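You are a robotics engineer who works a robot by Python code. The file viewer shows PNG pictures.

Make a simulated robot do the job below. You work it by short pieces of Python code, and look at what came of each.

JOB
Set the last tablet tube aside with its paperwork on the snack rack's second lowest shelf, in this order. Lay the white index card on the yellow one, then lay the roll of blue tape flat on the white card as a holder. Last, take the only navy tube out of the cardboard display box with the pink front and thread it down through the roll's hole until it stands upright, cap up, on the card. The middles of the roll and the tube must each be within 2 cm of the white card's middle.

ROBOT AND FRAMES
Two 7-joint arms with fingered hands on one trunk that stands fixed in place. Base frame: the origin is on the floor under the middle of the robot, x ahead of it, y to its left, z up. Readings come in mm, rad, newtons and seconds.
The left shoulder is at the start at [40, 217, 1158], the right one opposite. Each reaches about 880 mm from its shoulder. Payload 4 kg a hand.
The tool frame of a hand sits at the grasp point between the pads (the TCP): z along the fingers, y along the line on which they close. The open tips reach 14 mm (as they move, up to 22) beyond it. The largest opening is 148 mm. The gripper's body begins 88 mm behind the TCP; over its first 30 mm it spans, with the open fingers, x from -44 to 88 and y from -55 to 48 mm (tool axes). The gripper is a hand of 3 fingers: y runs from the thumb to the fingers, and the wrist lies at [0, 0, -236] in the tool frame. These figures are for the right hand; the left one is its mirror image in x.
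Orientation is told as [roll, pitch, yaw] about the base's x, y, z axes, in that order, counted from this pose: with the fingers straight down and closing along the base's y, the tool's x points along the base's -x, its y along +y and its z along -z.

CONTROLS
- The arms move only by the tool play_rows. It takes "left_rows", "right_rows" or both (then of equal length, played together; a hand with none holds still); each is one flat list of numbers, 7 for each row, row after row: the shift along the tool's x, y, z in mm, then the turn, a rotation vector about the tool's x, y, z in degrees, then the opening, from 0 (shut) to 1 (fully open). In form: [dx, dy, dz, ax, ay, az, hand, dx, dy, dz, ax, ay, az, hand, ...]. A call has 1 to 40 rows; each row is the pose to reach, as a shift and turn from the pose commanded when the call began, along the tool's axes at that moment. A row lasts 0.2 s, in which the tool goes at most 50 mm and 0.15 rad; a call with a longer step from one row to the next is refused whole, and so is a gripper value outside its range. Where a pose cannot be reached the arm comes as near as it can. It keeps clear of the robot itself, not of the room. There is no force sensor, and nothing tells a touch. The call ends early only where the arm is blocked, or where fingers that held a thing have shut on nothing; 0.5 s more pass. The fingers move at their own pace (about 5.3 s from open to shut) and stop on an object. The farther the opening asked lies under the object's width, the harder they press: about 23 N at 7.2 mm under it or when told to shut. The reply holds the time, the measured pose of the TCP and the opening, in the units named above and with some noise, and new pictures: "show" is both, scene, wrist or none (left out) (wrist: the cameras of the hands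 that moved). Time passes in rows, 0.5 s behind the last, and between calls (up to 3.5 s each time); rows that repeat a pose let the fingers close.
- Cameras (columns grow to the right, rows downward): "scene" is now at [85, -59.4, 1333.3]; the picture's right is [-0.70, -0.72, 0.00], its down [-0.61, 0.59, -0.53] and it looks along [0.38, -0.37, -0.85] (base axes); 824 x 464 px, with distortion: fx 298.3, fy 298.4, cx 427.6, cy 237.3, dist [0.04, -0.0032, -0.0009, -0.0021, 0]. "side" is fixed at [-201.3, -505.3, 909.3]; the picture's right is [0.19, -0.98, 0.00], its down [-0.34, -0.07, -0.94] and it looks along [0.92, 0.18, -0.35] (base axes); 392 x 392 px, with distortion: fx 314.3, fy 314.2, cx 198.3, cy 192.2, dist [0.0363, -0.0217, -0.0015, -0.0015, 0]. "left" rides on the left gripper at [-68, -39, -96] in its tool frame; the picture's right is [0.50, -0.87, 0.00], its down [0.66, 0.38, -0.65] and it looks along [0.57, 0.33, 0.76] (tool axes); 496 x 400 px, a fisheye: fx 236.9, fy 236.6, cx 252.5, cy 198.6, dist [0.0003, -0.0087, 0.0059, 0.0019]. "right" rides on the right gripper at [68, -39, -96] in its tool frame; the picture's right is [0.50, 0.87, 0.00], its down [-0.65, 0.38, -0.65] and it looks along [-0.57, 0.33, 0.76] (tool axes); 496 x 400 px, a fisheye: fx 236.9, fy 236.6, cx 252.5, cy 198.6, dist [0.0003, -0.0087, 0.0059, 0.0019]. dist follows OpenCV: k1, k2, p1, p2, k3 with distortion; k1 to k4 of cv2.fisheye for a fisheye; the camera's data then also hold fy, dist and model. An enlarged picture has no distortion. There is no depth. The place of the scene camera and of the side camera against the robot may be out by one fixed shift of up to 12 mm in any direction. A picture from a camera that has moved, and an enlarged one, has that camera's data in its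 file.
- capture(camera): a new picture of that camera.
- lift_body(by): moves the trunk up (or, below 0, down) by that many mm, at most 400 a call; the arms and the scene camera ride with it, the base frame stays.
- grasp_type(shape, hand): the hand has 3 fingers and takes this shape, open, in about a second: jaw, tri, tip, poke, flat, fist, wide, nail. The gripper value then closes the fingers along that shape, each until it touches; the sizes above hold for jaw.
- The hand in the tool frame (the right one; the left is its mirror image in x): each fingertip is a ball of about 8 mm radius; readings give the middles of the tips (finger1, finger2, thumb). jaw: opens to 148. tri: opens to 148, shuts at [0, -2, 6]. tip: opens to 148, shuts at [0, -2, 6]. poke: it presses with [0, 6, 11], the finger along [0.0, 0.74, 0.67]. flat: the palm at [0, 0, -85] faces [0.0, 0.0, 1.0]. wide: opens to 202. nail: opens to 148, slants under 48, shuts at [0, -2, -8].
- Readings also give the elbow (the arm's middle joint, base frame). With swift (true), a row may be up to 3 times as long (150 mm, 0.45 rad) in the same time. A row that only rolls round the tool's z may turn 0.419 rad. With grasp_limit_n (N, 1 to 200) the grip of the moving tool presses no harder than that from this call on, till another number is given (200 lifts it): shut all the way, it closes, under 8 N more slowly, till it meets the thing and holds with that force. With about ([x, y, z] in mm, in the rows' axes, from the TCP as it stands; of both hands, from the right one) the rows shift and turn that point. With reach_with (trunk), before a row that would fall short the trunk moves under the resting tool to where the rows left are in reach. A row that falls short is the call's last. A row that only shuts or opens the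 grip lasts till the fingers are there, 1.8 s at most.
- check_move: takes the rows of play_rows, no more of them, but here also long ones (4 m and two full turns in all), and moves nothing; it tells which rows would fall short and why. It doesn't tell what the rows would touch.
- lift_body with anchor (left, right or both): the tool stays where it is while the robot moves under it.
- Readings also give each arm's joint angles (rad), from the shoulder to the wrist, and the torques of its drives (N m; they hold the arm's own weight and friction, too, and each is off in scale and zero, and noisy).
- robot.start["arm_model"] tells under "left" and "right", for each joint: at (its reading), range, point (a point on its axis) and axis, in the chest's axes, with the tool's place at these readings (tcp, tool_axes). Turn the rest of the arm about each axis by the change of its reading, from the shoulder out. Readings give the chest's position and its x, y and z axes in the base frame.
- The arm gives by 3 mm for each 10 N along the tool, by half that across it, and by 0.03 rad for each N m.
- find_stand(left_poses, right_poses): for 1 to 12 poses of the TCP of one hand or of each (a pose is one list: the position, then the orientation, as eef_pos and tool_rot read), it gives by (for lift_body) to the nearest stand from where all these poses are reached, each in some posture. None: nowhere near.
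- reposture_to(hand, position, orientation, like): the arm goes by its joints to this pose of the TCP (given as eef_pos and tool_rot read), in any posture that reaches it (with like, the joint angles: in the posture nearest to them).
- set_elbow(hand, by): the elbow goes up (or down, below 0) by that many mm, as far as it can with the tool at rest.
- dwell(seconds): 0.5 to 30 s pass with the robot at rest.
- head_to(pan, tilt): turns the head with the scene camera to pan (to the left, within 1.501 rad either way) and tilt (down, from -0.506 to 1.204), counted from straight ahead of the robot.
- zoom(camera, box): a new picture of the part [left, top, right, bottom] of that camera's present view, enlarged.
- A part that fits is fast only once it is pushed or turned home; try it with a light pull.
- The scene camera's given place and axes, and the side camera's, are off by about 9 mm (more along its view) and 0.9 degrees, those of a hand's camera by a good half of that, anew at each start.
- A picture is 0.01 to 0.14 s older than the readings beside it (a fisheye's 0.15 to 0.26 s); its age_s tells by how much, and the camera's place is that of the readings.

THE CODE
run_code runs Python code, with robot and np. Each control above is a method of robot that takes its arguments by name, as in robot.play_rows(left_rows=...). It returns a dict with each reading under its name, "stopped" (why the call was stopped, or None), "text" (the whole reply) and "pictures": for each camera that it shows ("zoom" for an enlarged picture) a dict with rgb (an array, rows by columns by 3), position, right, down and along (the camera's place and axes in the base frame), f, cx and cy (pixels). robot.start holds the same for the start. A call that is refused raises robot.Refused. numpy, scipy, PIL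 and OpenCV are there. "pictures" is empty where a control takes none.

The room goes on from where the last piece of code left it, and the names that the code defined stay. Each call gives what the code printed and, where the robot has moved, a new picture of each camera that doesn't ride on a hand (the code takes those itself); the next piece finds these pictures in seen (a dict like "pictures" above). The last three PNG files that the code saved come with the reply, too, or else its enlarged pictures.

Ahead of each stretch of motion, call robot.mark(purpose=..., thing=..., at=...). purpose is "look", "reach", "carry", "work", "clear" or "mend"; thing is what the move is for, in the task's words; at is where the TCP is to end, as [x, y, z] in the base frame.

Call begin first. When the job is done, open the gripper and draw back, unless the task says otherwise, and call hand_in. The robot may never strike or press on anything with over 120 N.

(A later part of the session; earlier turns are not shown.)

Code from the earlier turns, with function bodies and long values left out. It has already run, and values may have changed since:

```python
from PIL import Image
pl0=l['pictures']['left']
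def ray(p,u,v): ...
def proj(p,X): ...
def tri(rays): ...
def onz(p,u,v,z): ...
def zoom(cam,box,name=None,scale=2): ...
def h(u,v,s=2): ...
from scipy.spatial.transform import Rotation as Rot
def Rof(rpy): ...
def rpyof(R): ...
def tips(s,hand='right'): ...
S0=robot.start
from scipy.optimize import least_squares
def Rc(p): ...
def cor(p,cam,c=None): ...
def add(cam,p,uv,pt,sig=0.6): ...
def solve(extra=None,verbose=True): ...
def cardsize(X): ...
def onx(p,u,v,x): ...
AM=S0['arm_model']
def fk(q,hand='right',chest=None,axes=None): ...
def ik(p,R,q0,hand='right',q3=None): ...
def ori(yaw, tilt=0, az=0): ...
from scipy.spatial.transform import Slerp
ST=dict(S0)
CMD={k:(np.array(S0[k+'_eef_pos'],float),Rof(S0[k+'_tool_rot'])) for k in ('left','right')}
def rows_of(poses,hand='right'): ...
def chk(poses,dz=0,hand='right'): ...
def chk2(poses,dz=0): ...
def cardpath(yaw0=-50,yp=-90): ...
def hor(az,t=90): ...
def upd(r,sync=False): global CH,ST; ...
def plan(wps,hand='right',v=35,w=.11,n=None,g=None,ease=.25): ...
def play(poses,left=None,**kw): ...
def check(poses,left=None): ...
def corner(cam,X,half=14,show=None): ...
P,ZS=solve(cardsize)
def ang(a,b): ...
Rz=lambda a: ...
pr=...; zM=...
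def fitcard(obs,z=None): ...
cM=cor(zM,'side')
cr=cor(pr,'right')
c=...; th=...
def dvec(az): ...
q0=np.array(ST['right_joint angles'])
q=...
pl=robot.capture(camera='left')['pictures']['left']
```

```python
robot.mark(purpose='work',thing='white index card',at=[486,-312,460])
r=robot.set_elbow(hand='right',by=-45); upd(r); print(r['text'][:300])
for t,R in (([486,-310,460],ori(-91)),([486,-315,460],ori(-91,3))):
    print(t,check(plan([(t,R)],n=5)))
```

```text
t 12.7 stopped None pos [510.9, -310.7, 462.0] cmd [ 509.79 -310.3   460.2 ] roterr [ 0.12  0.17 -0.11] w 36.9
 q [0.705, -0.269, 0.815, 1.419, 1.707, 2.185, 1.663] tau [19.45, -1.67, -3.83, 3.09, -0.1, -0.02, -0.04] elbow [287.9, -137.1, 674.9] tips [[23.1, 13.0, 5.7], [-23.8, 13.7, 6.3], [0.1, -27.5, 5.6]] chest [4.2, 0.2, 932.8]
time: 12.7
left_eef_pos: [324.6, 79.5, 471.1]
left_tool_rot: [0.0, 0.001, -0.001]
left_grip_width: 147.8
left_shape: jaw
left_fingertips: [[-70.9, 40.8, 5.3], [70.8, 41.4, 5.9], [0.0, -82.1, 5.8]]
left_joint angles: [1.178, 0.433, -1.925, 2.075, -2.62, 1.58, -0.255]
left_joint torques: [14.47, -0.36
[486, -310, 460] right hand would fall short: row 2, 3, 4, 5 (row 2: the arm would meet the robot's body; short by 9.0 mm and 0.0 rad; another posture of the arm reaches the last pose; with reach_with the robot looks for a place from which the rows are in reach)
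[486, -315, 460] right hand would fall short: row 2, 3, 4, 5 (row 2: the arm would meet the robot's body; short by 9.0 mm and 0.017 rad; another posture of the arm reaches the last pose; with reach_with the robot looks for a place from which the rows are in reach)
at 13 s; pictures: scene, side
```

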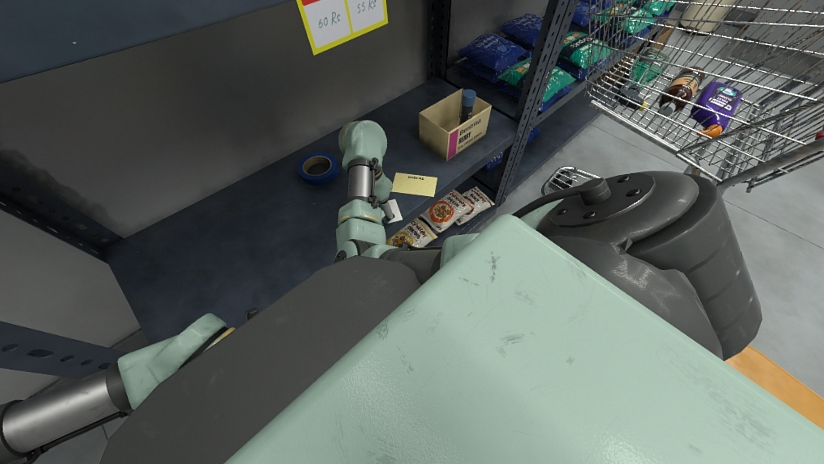

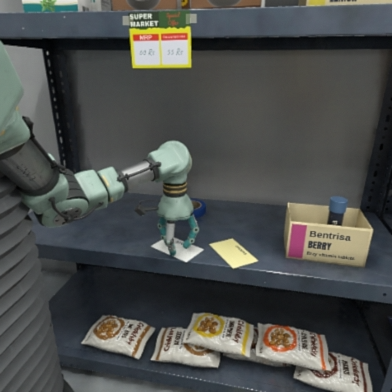

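```python
print({k:v for k,v in r.items() if k not in S0})
for pt in ([510,-310,460],[486,-315,460],[486,-335,460]):
    q=q0; print(pt)
    for q3 in (.9,1.1,1.3,1.5,1.7,1.9,2.1,2.3,2.5):
        q,e=ik(np.array(pt),ori(-91),q,q3=q3); print('  ',q,round(e,1),fk(q)[2][3].round())
for t,R in (([486,-310,480],ori(-91)),([486,-310,520],ori(-91)),([486,-310,560],ori(-91)),([486,-310,460],ori(-91,-7)),([510,-360,460],ori(-91)),([510,-420,460],ori(-91)),([510,-280,460],ori(-91)),([486,-280,460],ori(-91)),([486,-310,460],ori(-91,20,90))):
    print(t,check(plan([(t,R)],n=8))[:150])
print('column corners',[onz(pl,*h(*q),z).round() for q in [(512,290),(770,168)] for z in (100,150,200)])
print([onz(pl0,*h(*q),z).round() for q in [(462,297),(625,220)] for z in (100,150,200)])
```

```text
{'right hand out of reach, approached as far as the arm can': 'row 1'}
[510, -310, 460]
   [ 0.74 -0.29  0.9   1.38  1.7   2.09  1.69] 0.0 [ 295. -133.  684.]
   [ 0.84 -0.35  1.1   1.38  1.63  1.94  1.67] 0.0 [ 311. -114.  710.]
   [ 0.95 -0.39  1.3   1.39  1.58  1.78  1.66] 0.0 [ 328. -103.  738.]
   [ 1.06 -0.4   1.5   1.37  1.52  1.63  1.67] 1.6 [ 344. -100.  766.]
   [ 1.18 -0.4   1.7   1.38  1.47  1.47  1.68] 0.9 [ 359. -100.  796.]
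   [ 1.29 -0.38  1.9   1.39  1.41  1.3   1.7 ] 0.0 [ 372. -105.  826.]
   [ 1.39 -0.34  2.1   1.39  1.34  1.13  1.73] 0.0 [ 384. -119.  856.]
   [ 1.49 -0.27  2.3   1.39  1.25  0.95  1.79] 0.0 [ 394. -139.  884.]
   [ 1.57 -0.18  2.5   1.39  1.13  0.77  1.87] 0.0 [ 402. -167.  910.]
[486, -315, 460]
   [ 0.7  -0.31  0.9   1.49  1.68  2.15  1.6 ] 0.0 [ 282. -126.  674.]
   [ 0.81 -0.37  1.1   1.49  1.63  1.98  1.58] 0.0 [ 301. -106.  701.]
   [ 0.92 -0.4   1.29  1.48  1.58  1.84  1.57] 3.1 [320. -99. 729.]
   [ 1.04 -0.4   1.49  1.45  1.53  1.7   1.57] 7.7 [ 340. -100.  759.]
   [ 1.17 -0.4   1.71  1.46  1.48  1.51  1.58] 6.8 [ 357. -100.  793.]
   [ 1.28 -0.4   1.9   1.49  1.46  1.32  1.6 ] 1.0 [369. -98. 825.]
   [ 1.39 -0.36  2.1   1.49  1.41  1.14  1.62] 0.0 [ 382. -111.  856.]
   [ 1.49 -0.29  2.3   1.49  1.35  0.95  1.66] 0.0 [ 393. -133.  886.]
   [ 1.58 -0.19  2.5   1.49  1.25  0.76  1.73] 0.0 [ 401. -163.  914.]
[486, -335, 460]
   [ 0.7  -0.26  0.9   1.47  1.7   2.17  1.57] 0.0 [ 285. -143.  671.]
   [ 0.81 -0.33  1.1   1.47  1.64  2.    1.55] 0.0 [ 304. -123.  698.]
   [ 0.92 -0.37  1.3   1.47  1.59  1.84  1.55] 0.0 [ 323. -110.  728.]
   [ 1.04 -0.39  1.5   1.47  1.55  1.67  1.55] 0.0 [ 341. -104.  758.]
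   [ 1.16 -0.39  1.7   1.47  1.5   1.5   1.55] 0.0 [ 358. -105.  790.]
   [ 1.28 -0.36  1.9   1.47  1.46  1.33  1.57] 0.0 [ 373. -113.  822.]
   [ 1.39 -0.31  2.1   1.47  1.4   1.15  1.6 ] 0.0 [ 386. -128.  854.]
   [ 1.49 -0.24  2.3   1.47  1.33  0.96  1.64] 0.0 [ 397. -151.  885.]
   [ 1.58 -0.14  2.5   1.47  1.22  0.76  1.71] 0.0 [ 403. -181.  914.]
[486, -310, 480] right hand would fall short: row 2, 3, 4, 5, 6, 7, 8 (row 2: the arm would meet the robot's body; short by 4.0 mm and 0.0 rad; another posture of the 
[486, -310, 520] right hand would fall short: row 2, 3, 4, 5, 6, 7, 8 (row 2: the arm would meet the robot's body; short by 6.0 mm and 0.0 rad; another posture of the 
[486, -310, 560] right hand would fall short: row 7 (row 7: the arm would meet the robot's body; short by 6.0 mm and 0.0 rad; another posture of the arm reaches the la
[486, -310, 460] every row is in reach
[510, -360, 460] every row is in reach
[510, -420, 460] every row is in reach
[510, -280, 460] right hand would fall short: row 2, 3, 4, 5, 6, 7, 8 (row 2: the arm would meet the robot's body; short by 4.0 mm and 0.0 rad; another posture of the 
[486, -280, 460] right hand would fall short: row 2, 3, 4, 5, 6, 7, 8 (row 2: the arm would meet the robot's body; short by 7.0 mm and 0.0 rad; another posture of the 
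[486, -310, 460] every row is in reach
column corners [array([176., 157., 100.]), array([200., 145., 150.]), array([223., 132., 200.]), array([ 183., -161.,  100.]), array([ 205., -139.,  150.]), array([ 228., -118.,  200.])]
[array([147., 177., 100.]), array([168., 159., 150.]), array([189., 141., 200.]), array([ 141., -125.,  100.]), array([ 163., -122.,  150.]), array([ 184., -119.,  200.])]
at 13 s; pictures: scene, side
```

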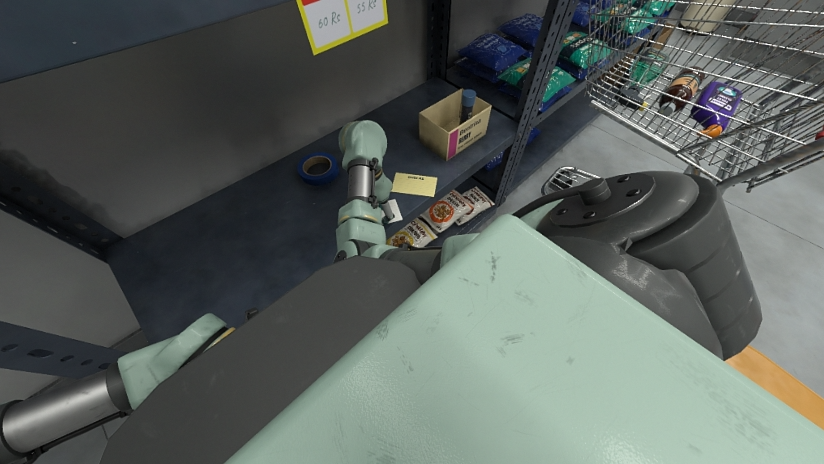

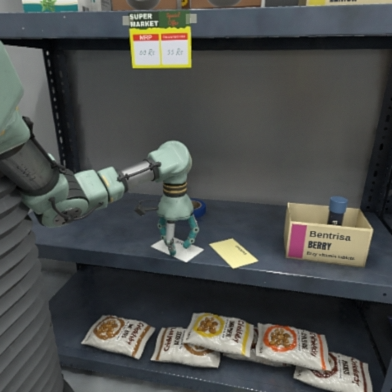

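```python
for tl in (5,8,12):
    print(tl,check(plan([([486,-318,464],ori(-91,tl,85))],n=6))[:150])
A=([486,-318,465],ori(-91,12,85))
for az in (0,15):
    d=dvec(az); pp=np.array([444,-352,448.])
    for mid in ((25,60),(30,20),(25,-30)):
        path=[A,(pp+[25,0,60],ori(-90,*mid)),(pp-d*20+[0,0,35],hor(az,60)),(pp-d*35,hor(az)),(pp,hor(az)),([444,-470,450],hor(az-27)),([410,-465,445],hor(az-27))]
        print('below',az,mid,chk(path)[:160])
    top=lambda az,t=90: ori(90+az,t,az)
    for mid in ((25,60),(30,0),(25,-60)):
        path=[A,(pp+[25,-60,60],ori(-20,*mid)),(pp-d*20+[0,-30,35],ori(50,60,az)),(pp-d*35,top(az)),(pp,top(az)),([444,-470,450],top(az-27)),([410,-465,445],top(az-27))]
        print('top',az,mid,chk(path)[:160])
```

```text
5 right hand would fall short: row 2, 3, 4, 5, 6 (row 2: the arm would meet the robot's body; short by 5.0 mm and 0.017 rad; another posture of the arm 
8 every row is in reach
12 every row is in reach
below 0 (25, 60) right hand would fall short: row 3, 6, 7 (row 3: the arm would meet the robot's body; short by 36.0 mm and 0.646 rad; another posture of the arm reaches the las
below 0 (30, 20) right hand would fall short: row 2, 3, 4, 5, 6, 7 (row 2: the arm would meet the robot's body; short by 45.0 mm and 0.384 rad; another posture of the arm reache
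below 0 (25, -30) right hand would fall short: row 2, 3, 4, 5, 6, 7 (row 2: the arm would meet the robot's body; short by 50.0 mm and 0.489 rad; another posture of the arm reache
top 0 (25, 60) right hand would fall short: row 4, 5, 6, 7 (row 4: joint 3, 6 at its end (1 is at the shoulder); short by 11.0 mm and 1.239 rad; another posture of the arm rea
top 0 (30, 0) right hand would fall short: row 2, 3, 4, 5, 6, 7 (row 2: the arm would meet the robot's body; short by 76.0 mm and 1.012 rad; another posture of the arm reache
top 0 (25, -60) right hand would fall short: row 2, 3, 4, 5, 6, 7 (row 2: the arm would meet the robot's body; short by 68.0 mm and 0.908 rad; another posture of the arm reache
below 15 (25, 60) right hand would fall short: row 4 (row 4: the arm would meet the robot's body; short by 32.0 mm and 0.436 rad; another posture of the arm reaches the last pose
below 15 (30, 20) right hand would fall short: row 2, 3, 4, 5, 6, 7 (row 2: the arm would meet the robot's body; short by 45.0 mm and 0.384 rad; another posture of the arm reache
below 15 (25, -30) right hand would fall short: row 2, 3, 4, 5, 6, 7 (row 2: the arm would meet the robot's body; short by 50.0 mm and 0.489 rad; another posture of the arm reache
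top 15 (25, 60) right hand would fall short: row 3, 4, 5, 6, 7 (row 3: the arm would meet the robot's body; short by 5.0 mm and 0.14 rad; another posture of the arm reaches the
top 15 (30, 0) right hand would fall short: row 2, 3, 4, 5, 6, 7 (row 2: the arm would meet the robot's body; short by 76.0 mm and 1.012 rad; another posture of the arm reache
top 15 (25, -60) right hand would fall short: row 2, 3, 4, 5, 6, 7 (row 2: the arm would meet the robot's body; short by 68.0 mm and 0.908 rad; another posture of the arm reache
at 13 s; pictures: scene, side
```

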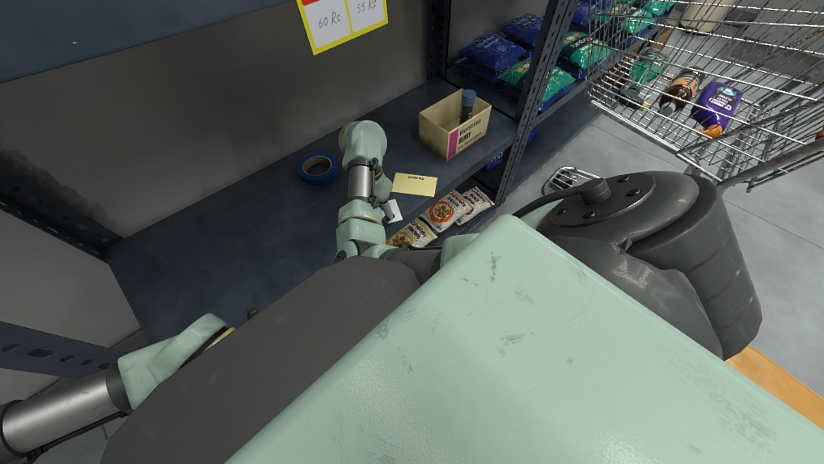

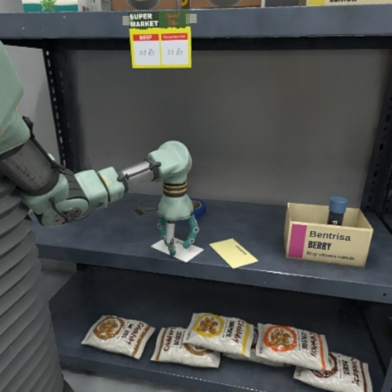

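```python
def showpath(qa,qb,n=9):
    pa,pb=fk(qa)[0],fk(qb)[0]
    for s in np.linspace(0,1,n):
        p,R,pts=fk(qa+(qb-qa)*s); print('   tcp',p.round(),'z',R[:,2],'y',R[:,1],'elbow',pts[3].round(),'wrist',pts[5].round())
qa,e=ik(np.array([480,-335,510]),ori(-91,10,85),q0,q3=.8); print(qa)
for q3,R,q7 in ((-1,top(5),2.3),(-1.6,top(5),2.3),(-1,top(5,75),2.3)):
    qb,e=ik(np.array([400,-355,470]),R,np.array([0,.7,q3,1.5,1.2,1.1,q7]),q3=q3); print(qb,e); showpath(qa,qb)
qb,e=ik(np.array([400,-355,470]),top(5),np.array([0,.7,-1,1.5,-1,-1.1,-.5]),q3=-1); print(qb,e); showpath(qa,qb)
```

```text
[ 0.69 -0.14  0.8   1.56  1.41  2.83  1.1 ]
[-0.09  0.91 -1.    1.54  1.08  1.2   2.26] 0.00010402183424487171
   tcp [ 480. -335.  510.] z [ 0.02  0.17 -0.98] y [ 1.   -0.02  0.01] elbow [ 288. -184.  667.] wrist [ 476. -376.  742.]
   tcp [ 442. -438.  521.] z [-0.15 -0.26 -0.95] y [ 0.99 -0.   -0.16] elbow [ 265. -227.  645.] wrist [ 478. -377.  746.]
   tcp [ 420. -520.  563.] z [-0.24 -0.65 -0.72] y [ 0.95 -0.02 -0.3 ] elbow [ 237. -269.  630.] wrist [ 476. -367.  733.]
   tcp [ 422. -568.  621.] z [-0.19 -0.92 -0.35] y [ 0.91 -0.03 -0.41] elbow [ 204. -309.  620.] wrist [ 467. -352.  704.]
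   tcp [ 446. -572.  670.] z [ 0.   -1.    0.05] y [ 0.85 -0.02 -0.52] elbow [ 169. -349.  618.] wrist [ 445. -337.  659.]
   tcp [ 479. -537.  685.] z [ 0.31 -0.89  0.34] y [ 0.76  0.02 -0.65] elbow [ 133. -387.  624.] wrist [ 405. -328.  604.]
   tcp [ 498. -474.  652.] z [ 0.65 -0.61  0.44] y [ 0.6   0.06 -0.8 ] elbow [  97. -423.  637.] wrist [ 344. -330.  547.]
   tcp [ 478. -406.  573.] z [ 0.91 -0.26  0.32] y [ 0.34  0.07 -0.94] elbow [  64. -457.  659.] wrist [ 263. -345.  499.]
   tcp [ 400. -355.  470.] z [ 1.    0.09 -0.  ] y [ 0. -0. -1.] elbow [  34. -488.  689.] wrist [ 165. -376.  470.]
[ 0.28  0.97 -1.6   1.54  1.19  1.56  2.11] 0.0003177741156576597
   tcp [ 480. -335.  510.] z [ 0.02  0.17 -0.98] y [ 1.   -0.02  0.01] elbow [ 288. -184.  667.] wrist [ 476. -376.  742.]
   tcp [ 477. -423.  548.] z [-0.08 -0.27 -0.96] y [ 0.99  0.06 -0.09] elbow [ 279. -228.  657.] wrist [ 495. -360.  774.]
   tcp [ 483. -485.  604.] z [-0.09 -0.66 -0.74] y [ 0.97  0.1  -0.21] elbow [ 265. -270.  650.] wrist [ 506. -329.  779.]
   tcp [ 500. -511.  661.] z [-0.01 -0.92 -0.39] y [ 0.94  0.12 -0.33] elbow [ 246. -311.  647.] wrist [ 504. -294.  753.]
   tcp [ 524. -499.  700.] z [ 0.17 -0.99  0.  ] y [ 0.88  0.15 -0.46] elbow [ 223. -351.  647.] wrist [ 484. -267.  700.]
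   tcp [ 543. -458.  700.] z [ 0.43 -0.85  0.3 ] y [ 0.77  0.18 -0.61] elbow [ 196. -391.  653.] wrist [ 441. -258.  629.]
   tcp [ 540. -406.  655.] z [ 0.71 -0.56  0.42] y [ 0.59  0.17 -0.79] elbow [ 166. -429.  665.] wrist [ 372. -273.  557.]
   tcp [ 496. -366.  570.] z [ 0.93 -0.22  0.3 ] y [ 0.33  0.12 -0.94] elbow [ 135. -466.  684.] wrist [ 278. -314.  498.]
   tcp [ 400. -355.  470.] z [ 1.    0.09 -0.  ] y [ 0. -0. -1.] elbow [ 103. -500.  712.] wrist [ 165. -376.  470.]
[-0.08  1.05 -1.    1.79  1.55  0.97  2.03] 0.0008206419339269501
   tcp [ 480. -335.  510.] z [ 0.02  0.17 -0.98] y [ 1.   -0.02  0.01] elbow [ 288. -184.  667.] wrist [ 476. -376.  742.]
   tcp [ 448. -448.  530.] z [-0.1  -0.27 -0.96] y [ 0.99  0.05 -0.12] elbow [ 265. -233.  646.] wrist [ 472. -385.  756.]
   tcp [ 433. -535.  582.] z [-0.14 -0.66 -0.73] y [ 0.96  0.09 -0.27] elbow [ 236. -281.  632.] wrist [ 467. -378.  755.]
   tcp [ 443. -581.  646.] z [-0.06 -0.92 -0.38] y [ 0.9   0.12 -0.42] elbow [ 203. -328.  626.] wrist [ 457. -364.  736.]
   tcp [ 474. -580.  695.] z [ 0.16 -0.99 -0.02] y [ 0.8   0.14 -0.58] elbow [ 167. -372.  628.] wrist [ 436. -347.  699.]
   tcp [ 509. -537.  705.] z [ 0.47 -0.85  0.23] y [ 0.65  0.16 -0.74] elbow [ 131. -414.  640.] wrist [ 399. -336.  651.]
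   tcp [ 525. -470.  662.] z [ 0.78 -0.57  0.27] y [ 0.42  0.15 -0.9 ] elbow [  96. -452.  660.] wrist [ 342. -335.  600.]
   tcp [ 494. -402.  575.] z [ 0.97 -0.23  0.08] y [ 0.1   0.09 -0.99] elbow [  64. -488.  690.] wrist [ 266. -348.  556.]
   tcp [ 400. -355.  470.] z [ 0.96  0.08 -0.26] y [-0.26 -0.02 -0.97] elbow [  39. -519.  729.] wrist [ 173. -375.  531.]
[-0.09  0.91 -1.    1.54 -1.4  -1.2  -0.22] 0.0005251504944902708
   tcp [ 480. -335.  510.] z [ 0.02  0.17 -0.98] y [ 1.   -0.02  0.01] elbow [ 288. -184.  667.] wrist [ 476. -376.  742.]
   tcp [ 381. -522.  587.] z [-0.41 -0.61 -0.68] y [ 0.78  0.14 -0.6 ] elbow [ 265. -227.  645.] wrist [ 478. -377.  746.]
   tcp [ 378. -575.  786.] z [-0.42 -0.88  0.22] y [ 0.13 -0.3  -0.94] elbow [ 237. -269.  630.] wrist [ 476. -367.  733.]
   tcp [ 475. -461.  913.] z [ 0.03 -0.46  0.89] y [-0.5  -0.78 -0.39] elbow [ 204. -310.  620.] wrist [ 467. -352.  704.]
   tcp [ 581. -296.  847.] z [0.58 0.17 0.8 ] y [-0.63 -0.53  0.57] elbow [ 169. -349.  618.] wrist [ 445. -337.  659.]
   tcp [ 611. -224.  651.] z [0.88 0.44 0.2 ] y [-0.37  0.34  0.86] elbow [ 133. -387.  624.] wrist [ 405. -328.  604.]
   tcp [ 564. -273.  483.] z [ 0.93  0.24 -0.27] y [-0.19  0.96  0.2 ] elbow [  97. -423.  637.] wrist [ 344. -330.  547.]
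   tcp [ 490. -348.  434.] z [ 0.96 -0.01 -0.27] y [-0.18  0.72 -0.67] elbow [  64. -457.  659.] wrist [ 263. -345.  499.]
   tcp [ 400. -355.  470.] z [ 1.    0.09 -0.  ] y [ 0. -0. -1.] elbow [  34. -488.  689.] wrist [ 165. -375.  470.]
at 13 s; pictures: none, as the robot has not moved
```

```python
f2=np.array(ST['right_fingertips'][1]); pA,RA=CMD['right']; c0=pA+RA@f2
RB=ori(-90.76,10,88); sl=Slerp([0,1],Rot.from_matrix([RA,RB]))
ps=[]
for s,u in zip((.2,.42,.62,.8,.92,.98,1),(.06,.22,.43,.64,.83,.95,1)):
    R=sl(s).as_matrix(); ps.append((c0+np.array([-27*u,-8*u,-.4*s])-R@f2,R,.257))
c=check(ps); print(c,ps[-1][0])
if c.startswith('every'):
    robot.mark(purpose='work',thing='white index card',at=list(map(float,ps[-1][0])))
    r=play(ps)
    pr=robot.capture(camera='right')['pictures']['right']
    Image.fromarray(pr['rgb']).resize((992,800),Image.LANCZOS).save('c.png')
    zM=zoom('side',[140,185,260,305],'a.png',2)
```

```text
every row is in reach [ 482.73 -319.75  463.78]
t 14.5 stopped None pos [483.2, -320.5, 466.3] cmd [ 482.73 -319.75  463.78] roterr [-0.09 -0.29 -0.07] w 36.8
 q [0.714, -0.232, 0.942, 1.494, 1.651, 2.41, 1.372] tau [18.33, -1.35, -3.71, 2.82, -0.21, 0.24, -0.06] elbow [288.7, -154.9, 671.7] tips [[23.5, 14.1, 5.8], [-22.4, 12.4, 6.6], [0.1, -27.5, 5.6]] chest [4.2, 0.1, 932.8]
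at 15 s; pictures: scene, side, c.png, a.png
```

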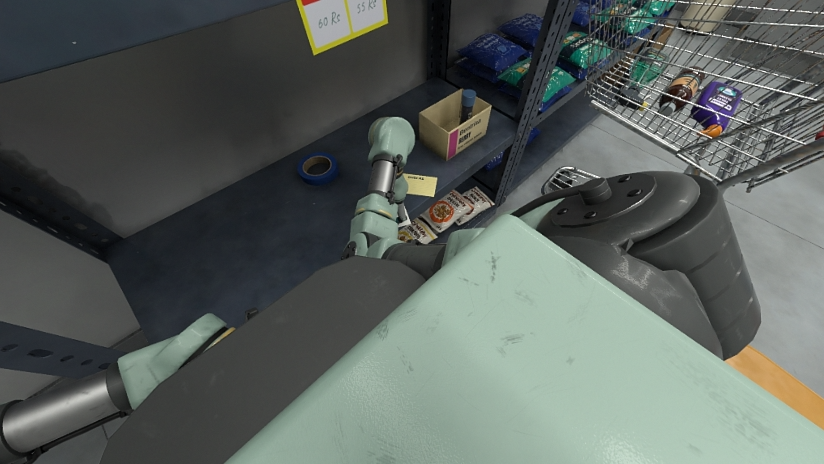

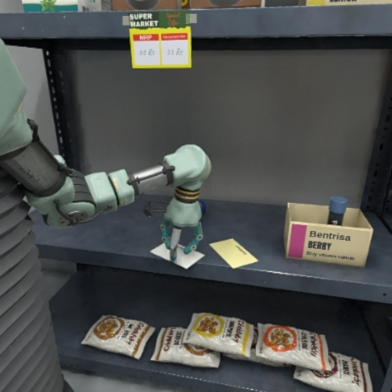

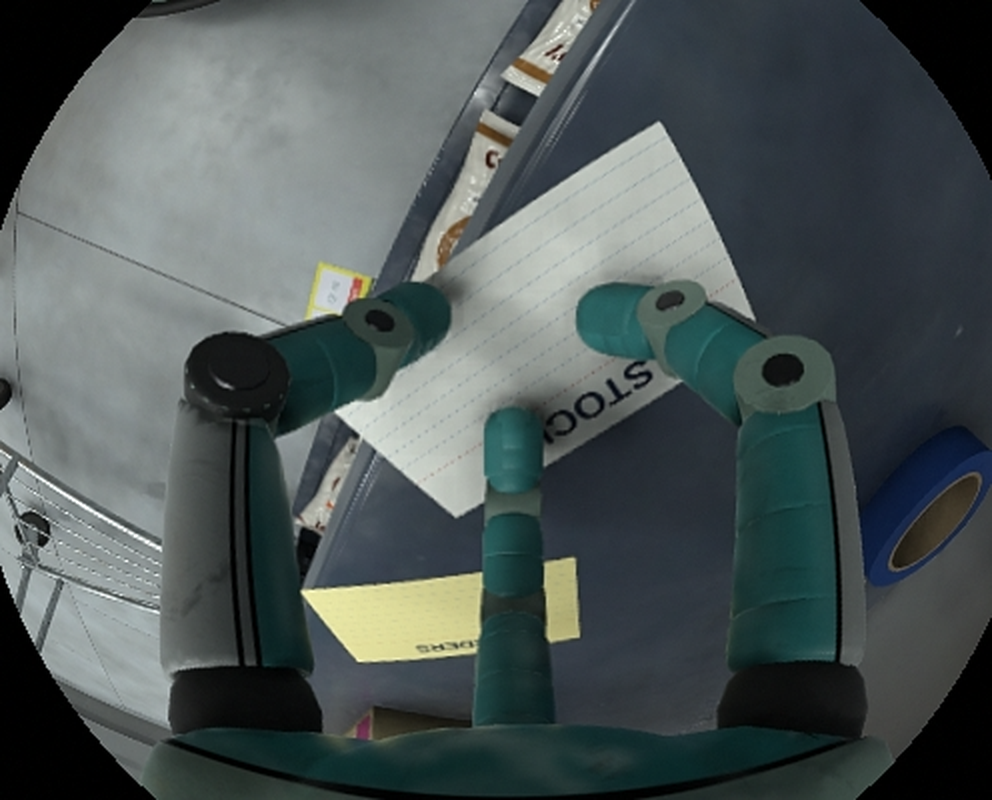

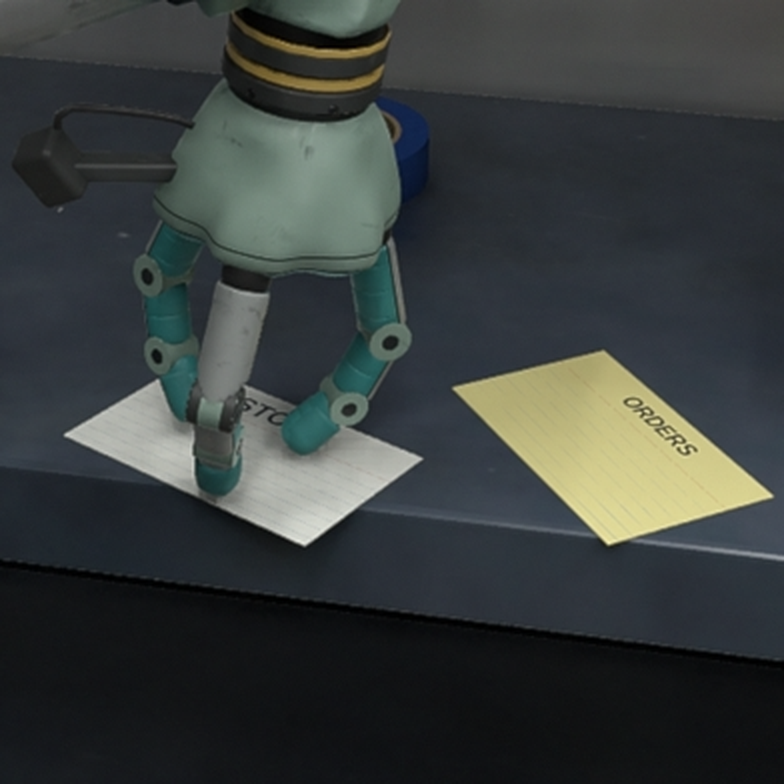

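```python
cM=cor(zM,'side'); cr=cor(pr,'right')
cw,th,C=fitcard([('BL',cM,h(64,435)),('BR',cM,h(305,547)),('TR',cM,h(423,459)),('BL',cr,h(661,121)),('TR',cr,h(456,519))])
q0=np.array(ST['right_joint angles'])
def bodyd(pts):
    s=np.linspace(0,1,25)[:,None]; L=pts[1]+(pts[3]-pts[1])*s
    return np.linalg.norm(np.maximum(0,np.stack([L[:,0]-170,-160-L[:,1],L[:,2]-705],1)),axis=1).min()
print(bodyd(fk(q0)[2]),bodyd(fk([0.703, -0.269, 0.815, 1.419, 1.707, 2.183, 1.665])[2]))
lo,hi=np.array(AM['right']['range']).T
qa,e=ik(np.array([485,-330,515]),ori(-80,10,85),q0,q3=.94)
qb,e=ik(np.array([385,-372,460]),top(8),np.array([0,.7,-1,1.5,1.2,1.1,2.3]),q3=-1); print(qa,qb)
def optpath(qa,qb,k):
    def f(x):
        Q=[qa]+list(x.reshape(k,7))+[qb]; r=[]; prev=fk(qa)
        for a,b in zip(Q,Q[1:]):
            r+=list((b-a)*15)
            for s in np.linspace(0,1,7)[1:]:
                cur=fk(a+(b-a)*s); r+=list(cur[0]-prev[0])+list(60*Rot.from_matrix(cur[1]@prev[1].T).as_rotvec()); prev=cur
                r.append(5*max(0,72-bodyd(cur[2]))); r.append(3*max(0,min(505-cur[0][2],cur[0][0]-390)))
        return np.array(r)
    x0=np.concatenate([qa+(qb-qa)*(i+1)/(k+1) for i in range(k)])
    s=least_squares(f,x0,bounds=(np.tile(lo+.15,k),np.tile(hi-.15,k)),max_nfev=40)
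    return [qa]+list(s.x.reshape(k,7))+[qb]
for k in (1,2):
    Q=optpath(qa,qb,k); print(k)
    for a,b in zip(Q,Q[1:]): print(b); showpath(a,b,5)
    globals()['Q%d'%k]=Q
```

```text
centre [ 494.12 -318.01] angle -116.01318960592869 res [0.72 0.37 0.88 0.65 1.3 ] {'TL': array([ 556.21, -277.65]), 'TR': array([ 500.52, -391.79]), 'BR': array([ 432.03, -358.37]), 'BL': array([ 487.73, -244.24])}
64.58875519498346 62.83290391335723
[ 0.78 -0.22  0.94  1.55  1.42  2.63  0.96] [-0.11  0.93 -1.    1.46  0.96  1.22  2.4 ]
1
[ 0.43  0.21 -0.93  0.93  0.86  2.71  1.65]
   tcp [ 485. -330.  515.] z [ 0.02  0.17 -0.98] y [0.98 0.17 0.04] elbow [ 307. -160.  690.] wrist [ 481. -371.  747.]
   tcp [ 492. -362.  531.] z [-0.18 -0.26 -0.95] y [ 0.94  0.24 -0.24] elbow [ 294. -189.  671.] wrist [ 535. -302.  755.]
   tcp [ 490. -380.  539.] z [-0.25 -0.69 -0.68] y [ 0.86  0.17 -0.49] elbow [ 273. -215.  651.] wrist [ 548. -216.  699.]
   tcp [ 481. -383.  539.] z [-0.11 -0.97 -0.22] y [ 0.79  0.05 -0.61] elbow [ 244. -240.  631.] wrist [ 507. -155.  590.]
   tcp [ 461. -372.  525.] z [ 0.21 -0.94  0.26] y [ 0.76 -0.01 -0.65] elbow [ 208. -269.  613.] wrist [ 412. -150.  464.]
[-0.11  0.93 -1.    1.46  0.96  1.22  2.4 ]
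   tcp [ 461. -372.  525.] z [ 0.21 -0.94  0.26] y [ 0.76 -0.01 -0.65] elbow [ 208. -269.  613.] wrist [ 412. -150.  464.]
   tcp [ 460. -403.  542.] z [ 0.47 -0.76  0.45] y [ 0.69 -0.01 -0.73] elbow [ 158. -333.  607.] wrist [ 350. -224.  436.]
   tcp [ 456. -406.  538.] z [ 0.74 -0.48  0.47] y [ 0.55  0.03 -0.83] elbow [ 108. -392.  620.] wrist [ 282. -292.  427.]
   tcp [ 435. -391.  508.] z [ 0.94 -0.16  0.31] y [ 0.32  0.04 -0.95] elbow [  63. -446.  650.] wrist [ 215. -353.  435.]
   tcp [ 385. -372.  460.] z [ 0.99  0.14 -0.  ] y [ 0. -0. -1.] elbow [  29. -493.  695.] wrist [ 152. -405.  460.]
2
[ 0.49  0.14 -0.59  1.07  1.06  2.71  1.56]
   tcp [ 485. -330.  515.] z [ 0.02  0.17 -0.98] y [0.98 0.17 0.04] elbow [ 307. -160.  690.] wrist [ 481. -371.  747.]
   tcp [ 494. -355.  529.] z [-0.14 -0.16 -0.98] y [ 0.96  0.24 -0.17] elbow [ 296. -184.  674.] wrist [ 526. -318.  759.]
   tcp [ 495. -369.  533.] z [-0.22 -0.51 -0.83] y [ 0.9   0.22 -0.38] elbow [ 280. -207.  658.] wrist [ 547. -249.  728.]
   tcp [ 486. -376.  529.] z [-0.2  -0.81 -0.54] y [ 0.84  0.15 -0.53] elbow [ 259. -228.  641.] wrist [ 534. -185.  657.]
   tcp [ 470. -379.  517.] z [-0.05 -0.98 -0.18] y [ 0.79  0.07 -0.61] elbow [ 232. -251.  624.] wrist [ 483. -147.  558.]
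[ 0.29  0.51 -1.37  1.14  0.72  2.71  1.71]
   tcp [ 470. -379.  517.] z [-0.05 -0.98 -0.18] y [ 0.79  0.07 -0.61] elbow [ 232. -251.  624.] wrist [ 483. -147.  558.]
   tcp [ 464. -390.  528.] z [ 0.1  -0.99  0.05] y [ 0.79  0.04 -0.62] elbow [ 212. -279.  617.] wrist [ 441. -156.  516.]
   tcp [ 453. -391.  531.] z [ 0.27 -0.93  0.25] y [ 0.77  0.06 -0.63] elbow [ 189. -308.  613.] wrist [ 389. -172.  473.]
   tcp [ 434. -385.  525.] z [ 0.45 -0.8   0.39] y [ 0.74  0.09 -0.67] elbow [ 166. -337.  612.] wrist [ 327. -196.  433.]
   tcp [ 405. -377.  511.] z [ 0.63 -0.62  0.47] y [ 0.67  0.14 -0.72] elbow [ 141. -367.  616.] wrist [ 257. -230.  401.]
[-0.11  0.93 -1.    1.46  0.96  1.22  2.4 ]
   tcp [ 405. -377.  511.] z [ 0.63 -0.62  0.47] y [ 0.67  0.14 -0.72] elbow [ 141. -367.  616.] wrist [ 257. -230.  401.]
   tcp [ 404. -379.  520.] z [ 0.76 -0.44  0.49] y [ 0.58  0.1  -0.81] elbow [ 108. -402.  626.] wrist [ 225. -276.  406.]
   tcp [ 404. -376.  514.] z [ 0.88 -0.23  0.41] y [ 0.44  0.08 -0.9 ] elbow [  77. -435.  643.] wrist [ 197. -322.  417.]
   tcp [ 400. -373.  492.] z [ 0.97 -0.03  0.24] y [ 0.24  0.05 -0.97] elbow [  51. -465.  666.] wrist [ 172. -365.  435.]
   tcp [ 385. -372.  460.] z [ 0.99  0.14 -0.  ] y [ 0. -0. -1.] elbow [  29. -493.  695.] wrist [ 152. -405.  460.]
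at 15 s; pictures: none, as the robot has not moved
```

```python
az=14; d=dvec(az)
pp=np.append(C['BR'],ZS+2.7)+dvec(19)*17-d*6; print(pp)
for q3 in (1.6,1.9,2.2,2.5):
    for back in (0,25):
        q,e=ik(pp-d*back,hor(az),np.array([.7,0,q3,1.4,1.7,-2.2,-1]),q3=q3); print(back,q,round(e,1),fk(q)[2][3].round(),bodyd(fk(q)[2]).round())
pA,RA=CMD['right']
cands={}
for name,m1,m2 in (('a',(25,60),(58,25)),('b',(22,45),(55,14)),('c',(30,70),(60,35))):
    wps=[(pA+[-2,-3,22],ori(-90,13,80)),(pp+[12,-12,58],ori(-86,*m1)),(pp+[-22,-15,38],ori(-81,*m2)),(pp-d*24,hor(az))]
    ps=plan(wps,g=.33); cands[name]=ps
    print(name,len(ps),check(ps+[(pp,hor(az),.3),([444,-470,455],hor(az-27),.3),([420,-465,448],hor(az-27),.3)])[:200])
```

```text
[ 442.29 -354.29  448.84]
0 [ 0.36 -0.19  1.6   1.3   1.82 -2.04 -1.33] 0.0 [ 167. -176.  593.] 16.0
25 [ 0.32 -0.18  1.6   1.33  1.88 -2.09 -1.28] 0.0 [ 152. -178.  587.] 18.0
0 [ 0.53 -0.16  1.9   1.3   1.74 -2.33 -1.27] 0.0 [ 215. -186.  613.] 33.0
25 [ 0.49 -0.15  1.9   1.33  1.83 -2.41 -1.19] 0.0 [ 202. -187.  606.] 32.0
0 [ 0.68 -0.08  2.2   1.3   1.67 -2.64 -1.21] 0.0 [ 256. -211.  638.] 60.0
25 [ 0.65 -0.07  2.2   1.33  1.83 -2.79 -1.06] 0.0 [ 245. -213.  631.] 57.0
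0 [ 0.8   0.04  2.48  1.29  1.53 -2.86 -1.24] 3.6 [ 285. -248.  664.] 97.0
25 [ 0.74  0.01  2.41  1.3   1.67 -2.86 -1.16] 13.4 [ 268. -238.  649.] 82.0
a 19 right hand would fall short: row 15, 16, 17, 18, 19, 20, 21 (row 15: joint 3, 6 at its end (1 is at the shoulder); short by 7.0 mm and 0.122 rad; another posture of the arm reaches the last pose; with
b 19 every row is in reach
c 21 right hand would fall short: row 16, 17, 18, 19, 20, 21, 22, 23 (row 16: joint 3, 6 at its end (1 is at the shoulder); short by 6.0 mm and 0.105 rad; another posture of the arm reaches the last pose;
at 15 s; pictures: scene, side
```

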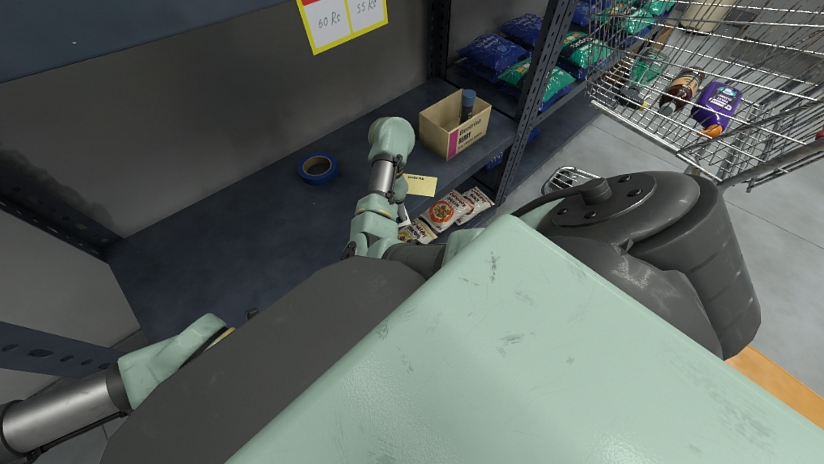

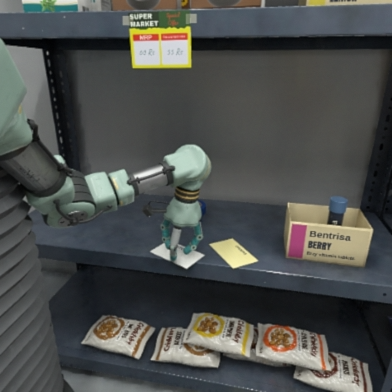

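```python
ps=cands['b']; pe,Re,_=ps[-1]
def probe(ps):
    pe,Re,_=ps[-1]; out=[]
    for sg in (1,-1):
        out.append(check(ps+[(pe,Re@Rz(sg*a),.3) for a in range(20,361,20)])[:190])
    return len(ps),out
print(probe(ps))
print(check(ps+[(pe-d*b,Re,.3) for b in (15,30,45,60)])[:200])
for k in (6,9,12,15): print(probe(ps[:k]))
```

```text
(19, ['right hand would fall short: row 34, 35, 36, 37 (row 34: joint 5, 7 at its end (1 is at the shoulder); short by 1.0 mm and 0.052 rad; another posture of the arm reaches the last pose; with r', 'right hand would fall short: row 27, 28, 29, 30, 31, 32, 33, 34, 35, 36, 37 (row 27: joint 3, 5 at its end (1 is at the shoulder); short by 2.0 mm and 5.096 rad; another posture of the arm r'])
right hand would fall short: row 20, 21, 22, 23 (row 20: the arm would meet the robot's body; short by 15.0 mm and 0.0 rad; another posture of the arm reaches the last pose; with reach_with the robot 
(6, ['right hand would fall short: row 14, 15, 16 (row 14: joint 3, 7 at its end (1 is at the shoulder); short by 1.0 mm and 0.279 rad; another posture of the arm reaches the last pose; with reach', 'right hand would fall short: row 15, 16, 17, 18 (row 15: joint 6, 7 at its end (1 is at the shoulder); short by 1.0 mm and 0.646 rad; another posture of the arm reaches the last pose; with r'])
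(9, ['every row is in reach', 'every row is in reach'])
(12, ['every row is in reach', 'every row is in reach'])
(15, ['right hand would fall short: row 25, 26, 27, 28, 29, 30, 31, 32, 33 (row 25: joint 6, 7 at its end (1 is at the shoulder); short by 1.0 mm and 0.105 rad; another posture of the arm reaches t', 'right hand would fall short: row 23, 24, 25, 26, 27, 28, 29, 30, 31, 32, 33 (row 23: joint 3, 6 at its end (1 is at the shoulder); short by 1.0 mm and 0.681 rad; another posture of the arm r'])
at 15 s; pictures: scene, side
```

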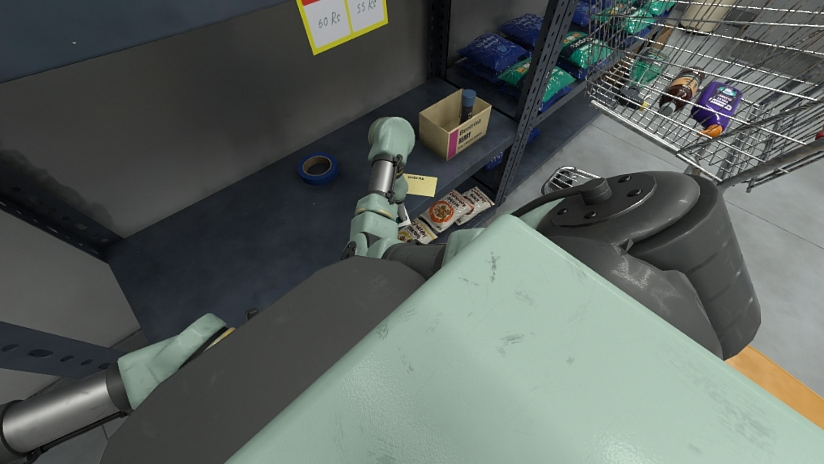

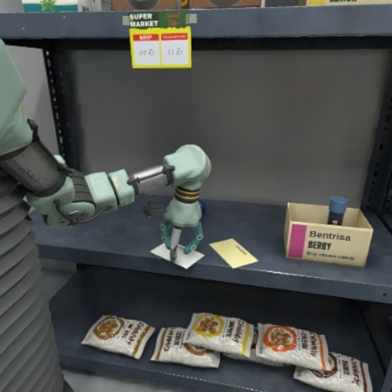

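```python
HP=np.array([[23,14,6,10],[-23,14,6,10],[0,-27,6,10],[42,24,-12,12],[-42,24,-12,12],[0,-48,-12,12],[56,32,-46,13],[-56,32,-46,13],[0,-65,-46,13],[0,0,-110,55],[78,-45,-108,25],[0,0,-236,55]],float)
def boxd(X,a,b):
    q=np.maximum(np.array(a)-X,X-np.array(b)); return np.linalg.norm(np.maximum(q,0),axis=-1)+np.minimum(q.max(-1),0)
def roomd(p,R):
    X=p+HP[:,:3]@R.T
    return min((boxd(X,a,b)-HP[:,3]).min() for a,b in (([462,-870,396],[890,230,446]),([432,-385,445],[470,-290,447]),([529,-790,446],[656,-600,608]),([460,-870,903],[890,230,1005])))
def showpath(qa,qb,n=9):
    for s in np.linspace(0,1,n):
        p,R,pts=fk(qa+(qb-qa)*s); print('   tcp',p.round(),'z',R[:,2],'y',R[:,1],'elbow',pts[3].round(),'wrist',pts[5].round(),'body',bodyd(pts).round(),'room',roomd(p,R).round())
def optpath(qa,qb,x0):
    k=len(x0)
    def f(x):
        Q=[qa]+list(x.reshape(k,7))+[qb]; r=[]; prev=fk(qa)
        for a,b in zip(Q,Q[1:]):
            r+=list((b-a)*10)
            for s in np.linspace(0,1,7)[1:]:
                cur=fk(a+(b-a)*s); r+=list(cur[0]-prev[0])+list(cur[2][5]-prev[2][5])+list(40*Rot.from_matrix(cur[1]@prev[1].T).as_rotvec()); prev=cur
                r.append(5*max(0,75-bodyd(cur[2]))); r.append(5*max(0,35-roomd(cur[0],cur[1])))
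        return np.array(r)
    s=least_squares(f,np.ravel(x0),bounds=(np.tile(lo+.15,k),np.tile(hi-.15,k)),max_nfev=40)
    return [qa]+list(s.x.reshape(k,7))+[qb]
qa,e=ik(np.array([490,-375,515]),ori(-70,5,85),q0,q3=.94)
qb,e=ik(np.array([385,-368,455]),top(10),np.array([0,.7,-1,1.5,1.2,1.1,2.3]),q3=-.9); print(qa,qb)
for x0 in ([[.1,.5,-.3,2,2.3,1.2,2]],[[.3,.3,0,1.9,2.3,1.8,1.7],[-.1,.7,-.6,1.9,2,.8,2]]):
    Q=optpath(qa,qb,x0); print(len(x0))
    for a,b in zip(Q,Q[1:]): print(b); showpath(a,b,5)
    globals()['Q%d'%len(x0)]=Q
```

```text
[ 0.8  -0.15  0.94  1.48  1.5   2.48  0.89] [-0.16  0.9  -0.9   1.43  0.87  1.15  2.49]
1
[-0.03  0.33  0.02  1.92  2.12  1.7   2.02]
   tcp [ 490. -375.  515.] z [ 0.01  0.09 -1.  ] y [0.94 0.34 0.04] elbow [ 314. -185.  693.] wrist [ 488. -395.  750.] body 93.0 room 51.0
   tcp [ 449. -470.  511.] z [-0.02 -0.28 -0.96] y [ 0.96  0.25 -0.09] elbow [ 263. -223.  644.] wrist [ 454. -404.  738.] body 71.0 room 43.0
   tcp [ 431. -524.  525.] z [ 0.03 -0.57 -0.82] y [ 0.96  0.24 -0.13] elbow [ 201. -261.  608.] wrist [ 424. -389.  718.] body 86.0 room 53.0
   tcp [ 432. -529.  530.] z [ 0.19 -0.73 -0.66] y [ 0.93  0.35 -0.12] elbow [ 131. -297.  589.] wrist [ 387. -357.  685.] body 107.0 room 51.0
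   tcp [ 430. -482.  507.] z [ 0.41 -0.7  -0.58] y [ 0.82  0.56 -0.09] elbow [  59. -333.  587.] wrist [ 332. -316.  643.] body 126.0 room 34.0
[-0.16  0.9  -0.9   1.43  0.87  1.15  2.49]
   tcp [ 430. -482.  507.] z [ 0.41 -0.7  -0.58] y [ 0.82  0.56 -0.09] elbow [  59. -333.  587.] wrist [ 332. -316.  643.] body 126.0 room 34.0
   tcp [ 443. -502.  535.] z [ 0.52 -0.82 -0.23] y [ 0.71  0.57 -0.41] elbow [  48. -375.  604.] wrist [ 319. -308.  590.] body 149.0 room 41.0
   tcp [ 457. -476.  551.] z [ 0.74 -0.67  0.08] y [ 0.52  0.49 -0.7 ] elbow [  38. -414.  626.] wrist [ 283. -318.  533.] body 171.0 room 48.0
   tcp [ 447. -419.  526.] z [ 0.94 -0.29  0.18] y [ 0.26  0.3  -0.92] elbow [  28. -452.  654.] wrist [ 225. -352.  484.] body 190.0 room 38.0
   tcp [ 385. -368.  455.] z [ 0.98  0.17 -0.  ] y [ 0. -0. -1.] elbow [  19. -486.  688.] wrist [ 153. -409.  455.] body 206.0 room 28.0
2
[0.2  0.22 0.18 1.85 2.1  2.18 1.31]
   tcp [ 490. -375.  515.] z [ 0.01  0.09 -1.  ] y [0.94 0.34 0.04] elbow [ 314. -185.  693.] wrist [ 488. -395.  750.] body 93.0 room 51.0
   tcp [ 471. -433.  515.] z [ 0.03 -0.13 -0.99] y [ 0.93  0.35 -0.02] elbow [ 279. -215.  656.] wrist [ 464. -402.  749.] body 75.0 room 50.0
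   tcp [ 460. -467.  520.] z [ 0.07 -0.32 -0.95] y [ 0.91  0.42 -0.07] elbow [ 237. -244.  626.] wrist [ 443. -393.  743.] body 77.0 room 50.0
   tcp [ 453. -474.  519.] z [ 0.14 -0.44 -0.89] y [ 0.84  0.52 -0.13] elbow [ 190. -273.  605.] wrist [ 421. -370.  728.] body 94.0 room 46.0
   tcp [ 443. -454.  504.] z [ 0.22 -0.49 -0.84] y [ 0.74  0.65 -0.19] elbow [ 139. -300.  592.] wrist [ 392. -338.  703.] body 109.0 room 35.0
[-0.13  0.77 -0.54  1.96  1.85  1.72  2.4 ]
   tcp [ 443. -454.  504.] z [ 0.22 -0.49 -0.84] y [ 0.74  0.65 -0.19] elbow [ 139. -300.  592.] wrist [ 392. -338.  703.] body 109.0 room 35.0
   tcp [ 436. -486.  522.] z [ 0.26 -0.69 -0.68] y [ 0.77  0.57 -0.29] elbow [ 109. -343.  597.] wrist [ 375. -324.  681.] body 133.0 room 48.0
   tcp [ 431. -497.  535.] z [ 0.36 -0.79 -0.49] y [ 0.76  0.56 -0.33] elbow [  79. -384.  611.] wrist [ 346. -311.  652.] body 155.0 room 55.0
   tcp [ 424. -490.  538.] z [ 0.51 -0.79 -0.34] y [ 0.72  0.61 -0.34] elbow [  52. -422.  631.] wrist [ 305. -303.  619.] body 175.0 room 57.0
   tcp [ 407. -469.  526.] z [ 0.67 -0.7  -0.26] y [ 0.62  0.71 -0.33] elbow [  28. -457.  659.] wrist [ 250. -304.  587.] body 193.0 room 61.0
[-0.16  0.9  -0.9   1.43  0.87  1.15  2.49]
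   tcp [ 407. -469.  526.] z [ 0.67 -0.7  -0.26] y [ 0.62  0.71 -0.33] elbow [  28. -457.  659.] wrist [ 250. -304.  587.] body 193.0 room 61.0
   tcp [ 421. -466.  538.] z [ 0.79 -0.61 -0.04] y [ 0.49  0.66 -0.57] elbow [  26. -465.  666.] wrist [ 234. -322.  547.] body 196.0 room 58.0
   tcp [ 426. -440.  534.] z [ 0.91 -0.4   0.1 ] y [ 0.32  0.53 -0.79] elbow [  24. -472.  673.] wrist [ 212. -345.  510.] body 200.0 room 54.0
   tcp [ 417. -403.  507.] z [ 0.99 -0.12  0.12] y [ 0.15  0.3  -0.94] elbow [  22. -479.  680.] wrist [ 184. -374.  479.] body 203.0 room 41.0
   tcp [ 385. -368.  455.] z [ 0.98  0.17 -0.  ] y [ 0. -0. -1.] elbow [  19. -486.  688.] wrist [ 153. -409.  455.] body 206.0 room 28.0
at 15 s; pictures: none, as the robot has not moved
```

```python
pA,RA=CMD['right']
ps=plan([(pA+[0,-2,20],ori(-89,10,88)),([488,-405,525],ori(-65,2,85))],n=6,g=.3)
c=check(ps); print(c,[p[0].round() for p in ps])
if c.startswith('every'):
    robot.mark(purpose='reach',thing='white index card',at=[488,-405,525])
    r=play(ps)
    qa=np.array(ST['right_joint angles'])
    zM=zoom('side',[140,185,260,305],'a.png',2)
    pr=robot.capture(camera='right')['pictures']['right']
    Image.fromarray(pr['rgb']).resize((992,800),Image.LANCZOS).save('c.png')
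    qb,e=ik(np.array([385,-369,458]),top(12),qb,q3=-1)
    Q=optpath(qa,qb,[Q1[1]])
    for a,b in zip(Q,Q[1:]): print(b); showpath(a,b,9)
```

```text
every row is in reach [array([ 483., -321.,  480.]), array([ 483., -328.,  497.]), array([ 484., -342.,  510.]), array([ 485., -363.,  520.]), array([ 487., -390.,  524.]), array([ 488., -405.,  525.])]
t 16.3 stopped None pos [488.2, -405.9, 526.0] cmd [ 488. -405.  525.] roterr [-0.05 -0.06 -0.16] w 43.2
 q [0.84, -0.134, 0.979, 1.511, 1.447, 2.447, 0.75] tau [21.37, -0.31, -5.02, 2.81, -0.04, 0.06, -0.04] elbow [322.9, -193.8, 703.9] tips [[24.8, 15.0, 5.8], [-26.8, 15.0, 5.8], [0.7, -29.5, 5.6]] chest [4.5, -0.3, 932.8]
[-0.04  0.28  0.07  1.88  2.13  1.66  1.87]
   tcp [ 484. -403.  530.] z [ 0.01  0.03 -1.  ] y [0.91 0.42 0.02] elbow [ 323. -191.  702.] wrist [ 482. -412.  765.] body 102.0 room 68.0
   tcp [ 461. -449.  523.] z [-0.02 -0.14 -0.99] y [ 0.93  0.37 -0.07] elbow [ 298. -208.  674.] wrist [ 466. -416.  756.] body 85.0 room 57.0
   tcp [ 443. -487.  521.] z [-0.04 -0.31 -0.95] y [ 0.93  0.33 -0.14] elbow [ 270. -225.  649.] wrist [ 451. -414.  745.] body 75.0 room 53.0
   tcp [ 430. -516.  523.] z [-0.03 -0.46 -0.89] y [ 0.93  0.31 -0.19] elbow [ 239. -241.  627.] wrist [ 437. -408.  732.] body 75.0 room 56.0
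   tcp [ 424. -534.  526.] z [ 0.01 -0.59 -0.81] y [ 0.92  0.32 -0.22] elbow [ 205. -257.  609.] wrist [ 422. -396.  717.] body 84.0 room 57.0
   tcp [ 423. -541.  526.] z [ 0.08 -0.68 -0.73] y [ 0.91  0.35 -0.23] elbow [ 169. -273.  596.] wrist [ 405. -381.  698.] body 93.0 room 55.0
   tcp [ 424. -535.  520.] z [ 0.16 -0.73 -0.67] y [ 0.88  0.41 -0.23] elbow [ 132. -288.  587.] wrist [ 385. -363.  677.] body 101.0 room 48.0
   tcp [ 424. -516.  508.] z [ 0.27 -0.74 -0.62] y [ 0.84  0.5  -0.23] elbow [  94. -303.  582.] wrist [ 361. -343.  654.] body 109.0 room 40.0
   tcp [ 419. -487.  487.] z [ 0.38 -0.7  -0.61] y [ 0.78  0.6  -0.21] elbow [  55. -318.  582.] wrist [ 331. -322.  630.] body 117.0 room 34.0
[-0.1   0.94 -1.    1.42  0.87  1.2   2.49]
   tcp [ 419. -487.  487.] z [ 0.38 -0.7  -0.61] y [ 0.78  0.6  -0.21] elbow [  55. -318.  582.] wrist [ 331. -322.  630.] body 117.0 room 34.0
   tcp [ 430. -499.  505.] z [ 0.42 -0.79 -0.44] y [ 0.72  0.59 -0.36] elbow [  53. -343.  590.] wrist [ 330. -313.  608.] body 132.0 room 35.0
   tcp [ 443. -502.  524.] z [ 0.51 -0.82 -0.25] y [ 0.66  0.56 -0.51] elbow [  51. -367.  600.] wrist [ 323. -308.  583.] body 145.0 room 36.0
   tcp [ 455. -492.  539.] z [ 0.62 -0.78 -0.08] y [ 0.57  0.51 -0.64] elbow [  48. -390.  612.] wrist [ 309. -308.  557.] body 158.0 room 40.0
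   tcp [ 463. -473.  546.] z [ 0.74 -0.67  0.07] y [ 0.48  0.45 -0.75] elbow [  45. -413.  625.] wrist [ 288. -315.  530.] body 170.0 room 44.0
   tcp [ 463. -445.  542.] z [ 0.86 -0.49  0.16] y [ 0.37  0.37 -0.85] elbow [  41. -435.  640.] wrist [ 262. -330.  504.] body 181.0 room 43.0
   tcp [ 453. -415.  525.] z [ 0.95 -0.27  0.18] y [ 0.25  0.27 -0.93] elbow [  38. -456.  657.] wrist [ 230. -352.  483.] body 192.0 room 35.0
   tcp [ 427. -387.  496.] z [ 0.99 -0.03  0.12] y [ 0.13  0.15 -0.98] elbow [  35. -476.  676.] wrist [ 194. -381.  467.] body 202.0 room 21.0
   tcp [ 385. -369.  458.] z [ 0.98  0.21 -0.  ] y [ 0. -0. -1.] elbow [  32. -495.  697.] wrist [ 155. -418.  458.] body 210.0 room 27.0
at 16 s; pictures: scene, side, a.png, c.png
```

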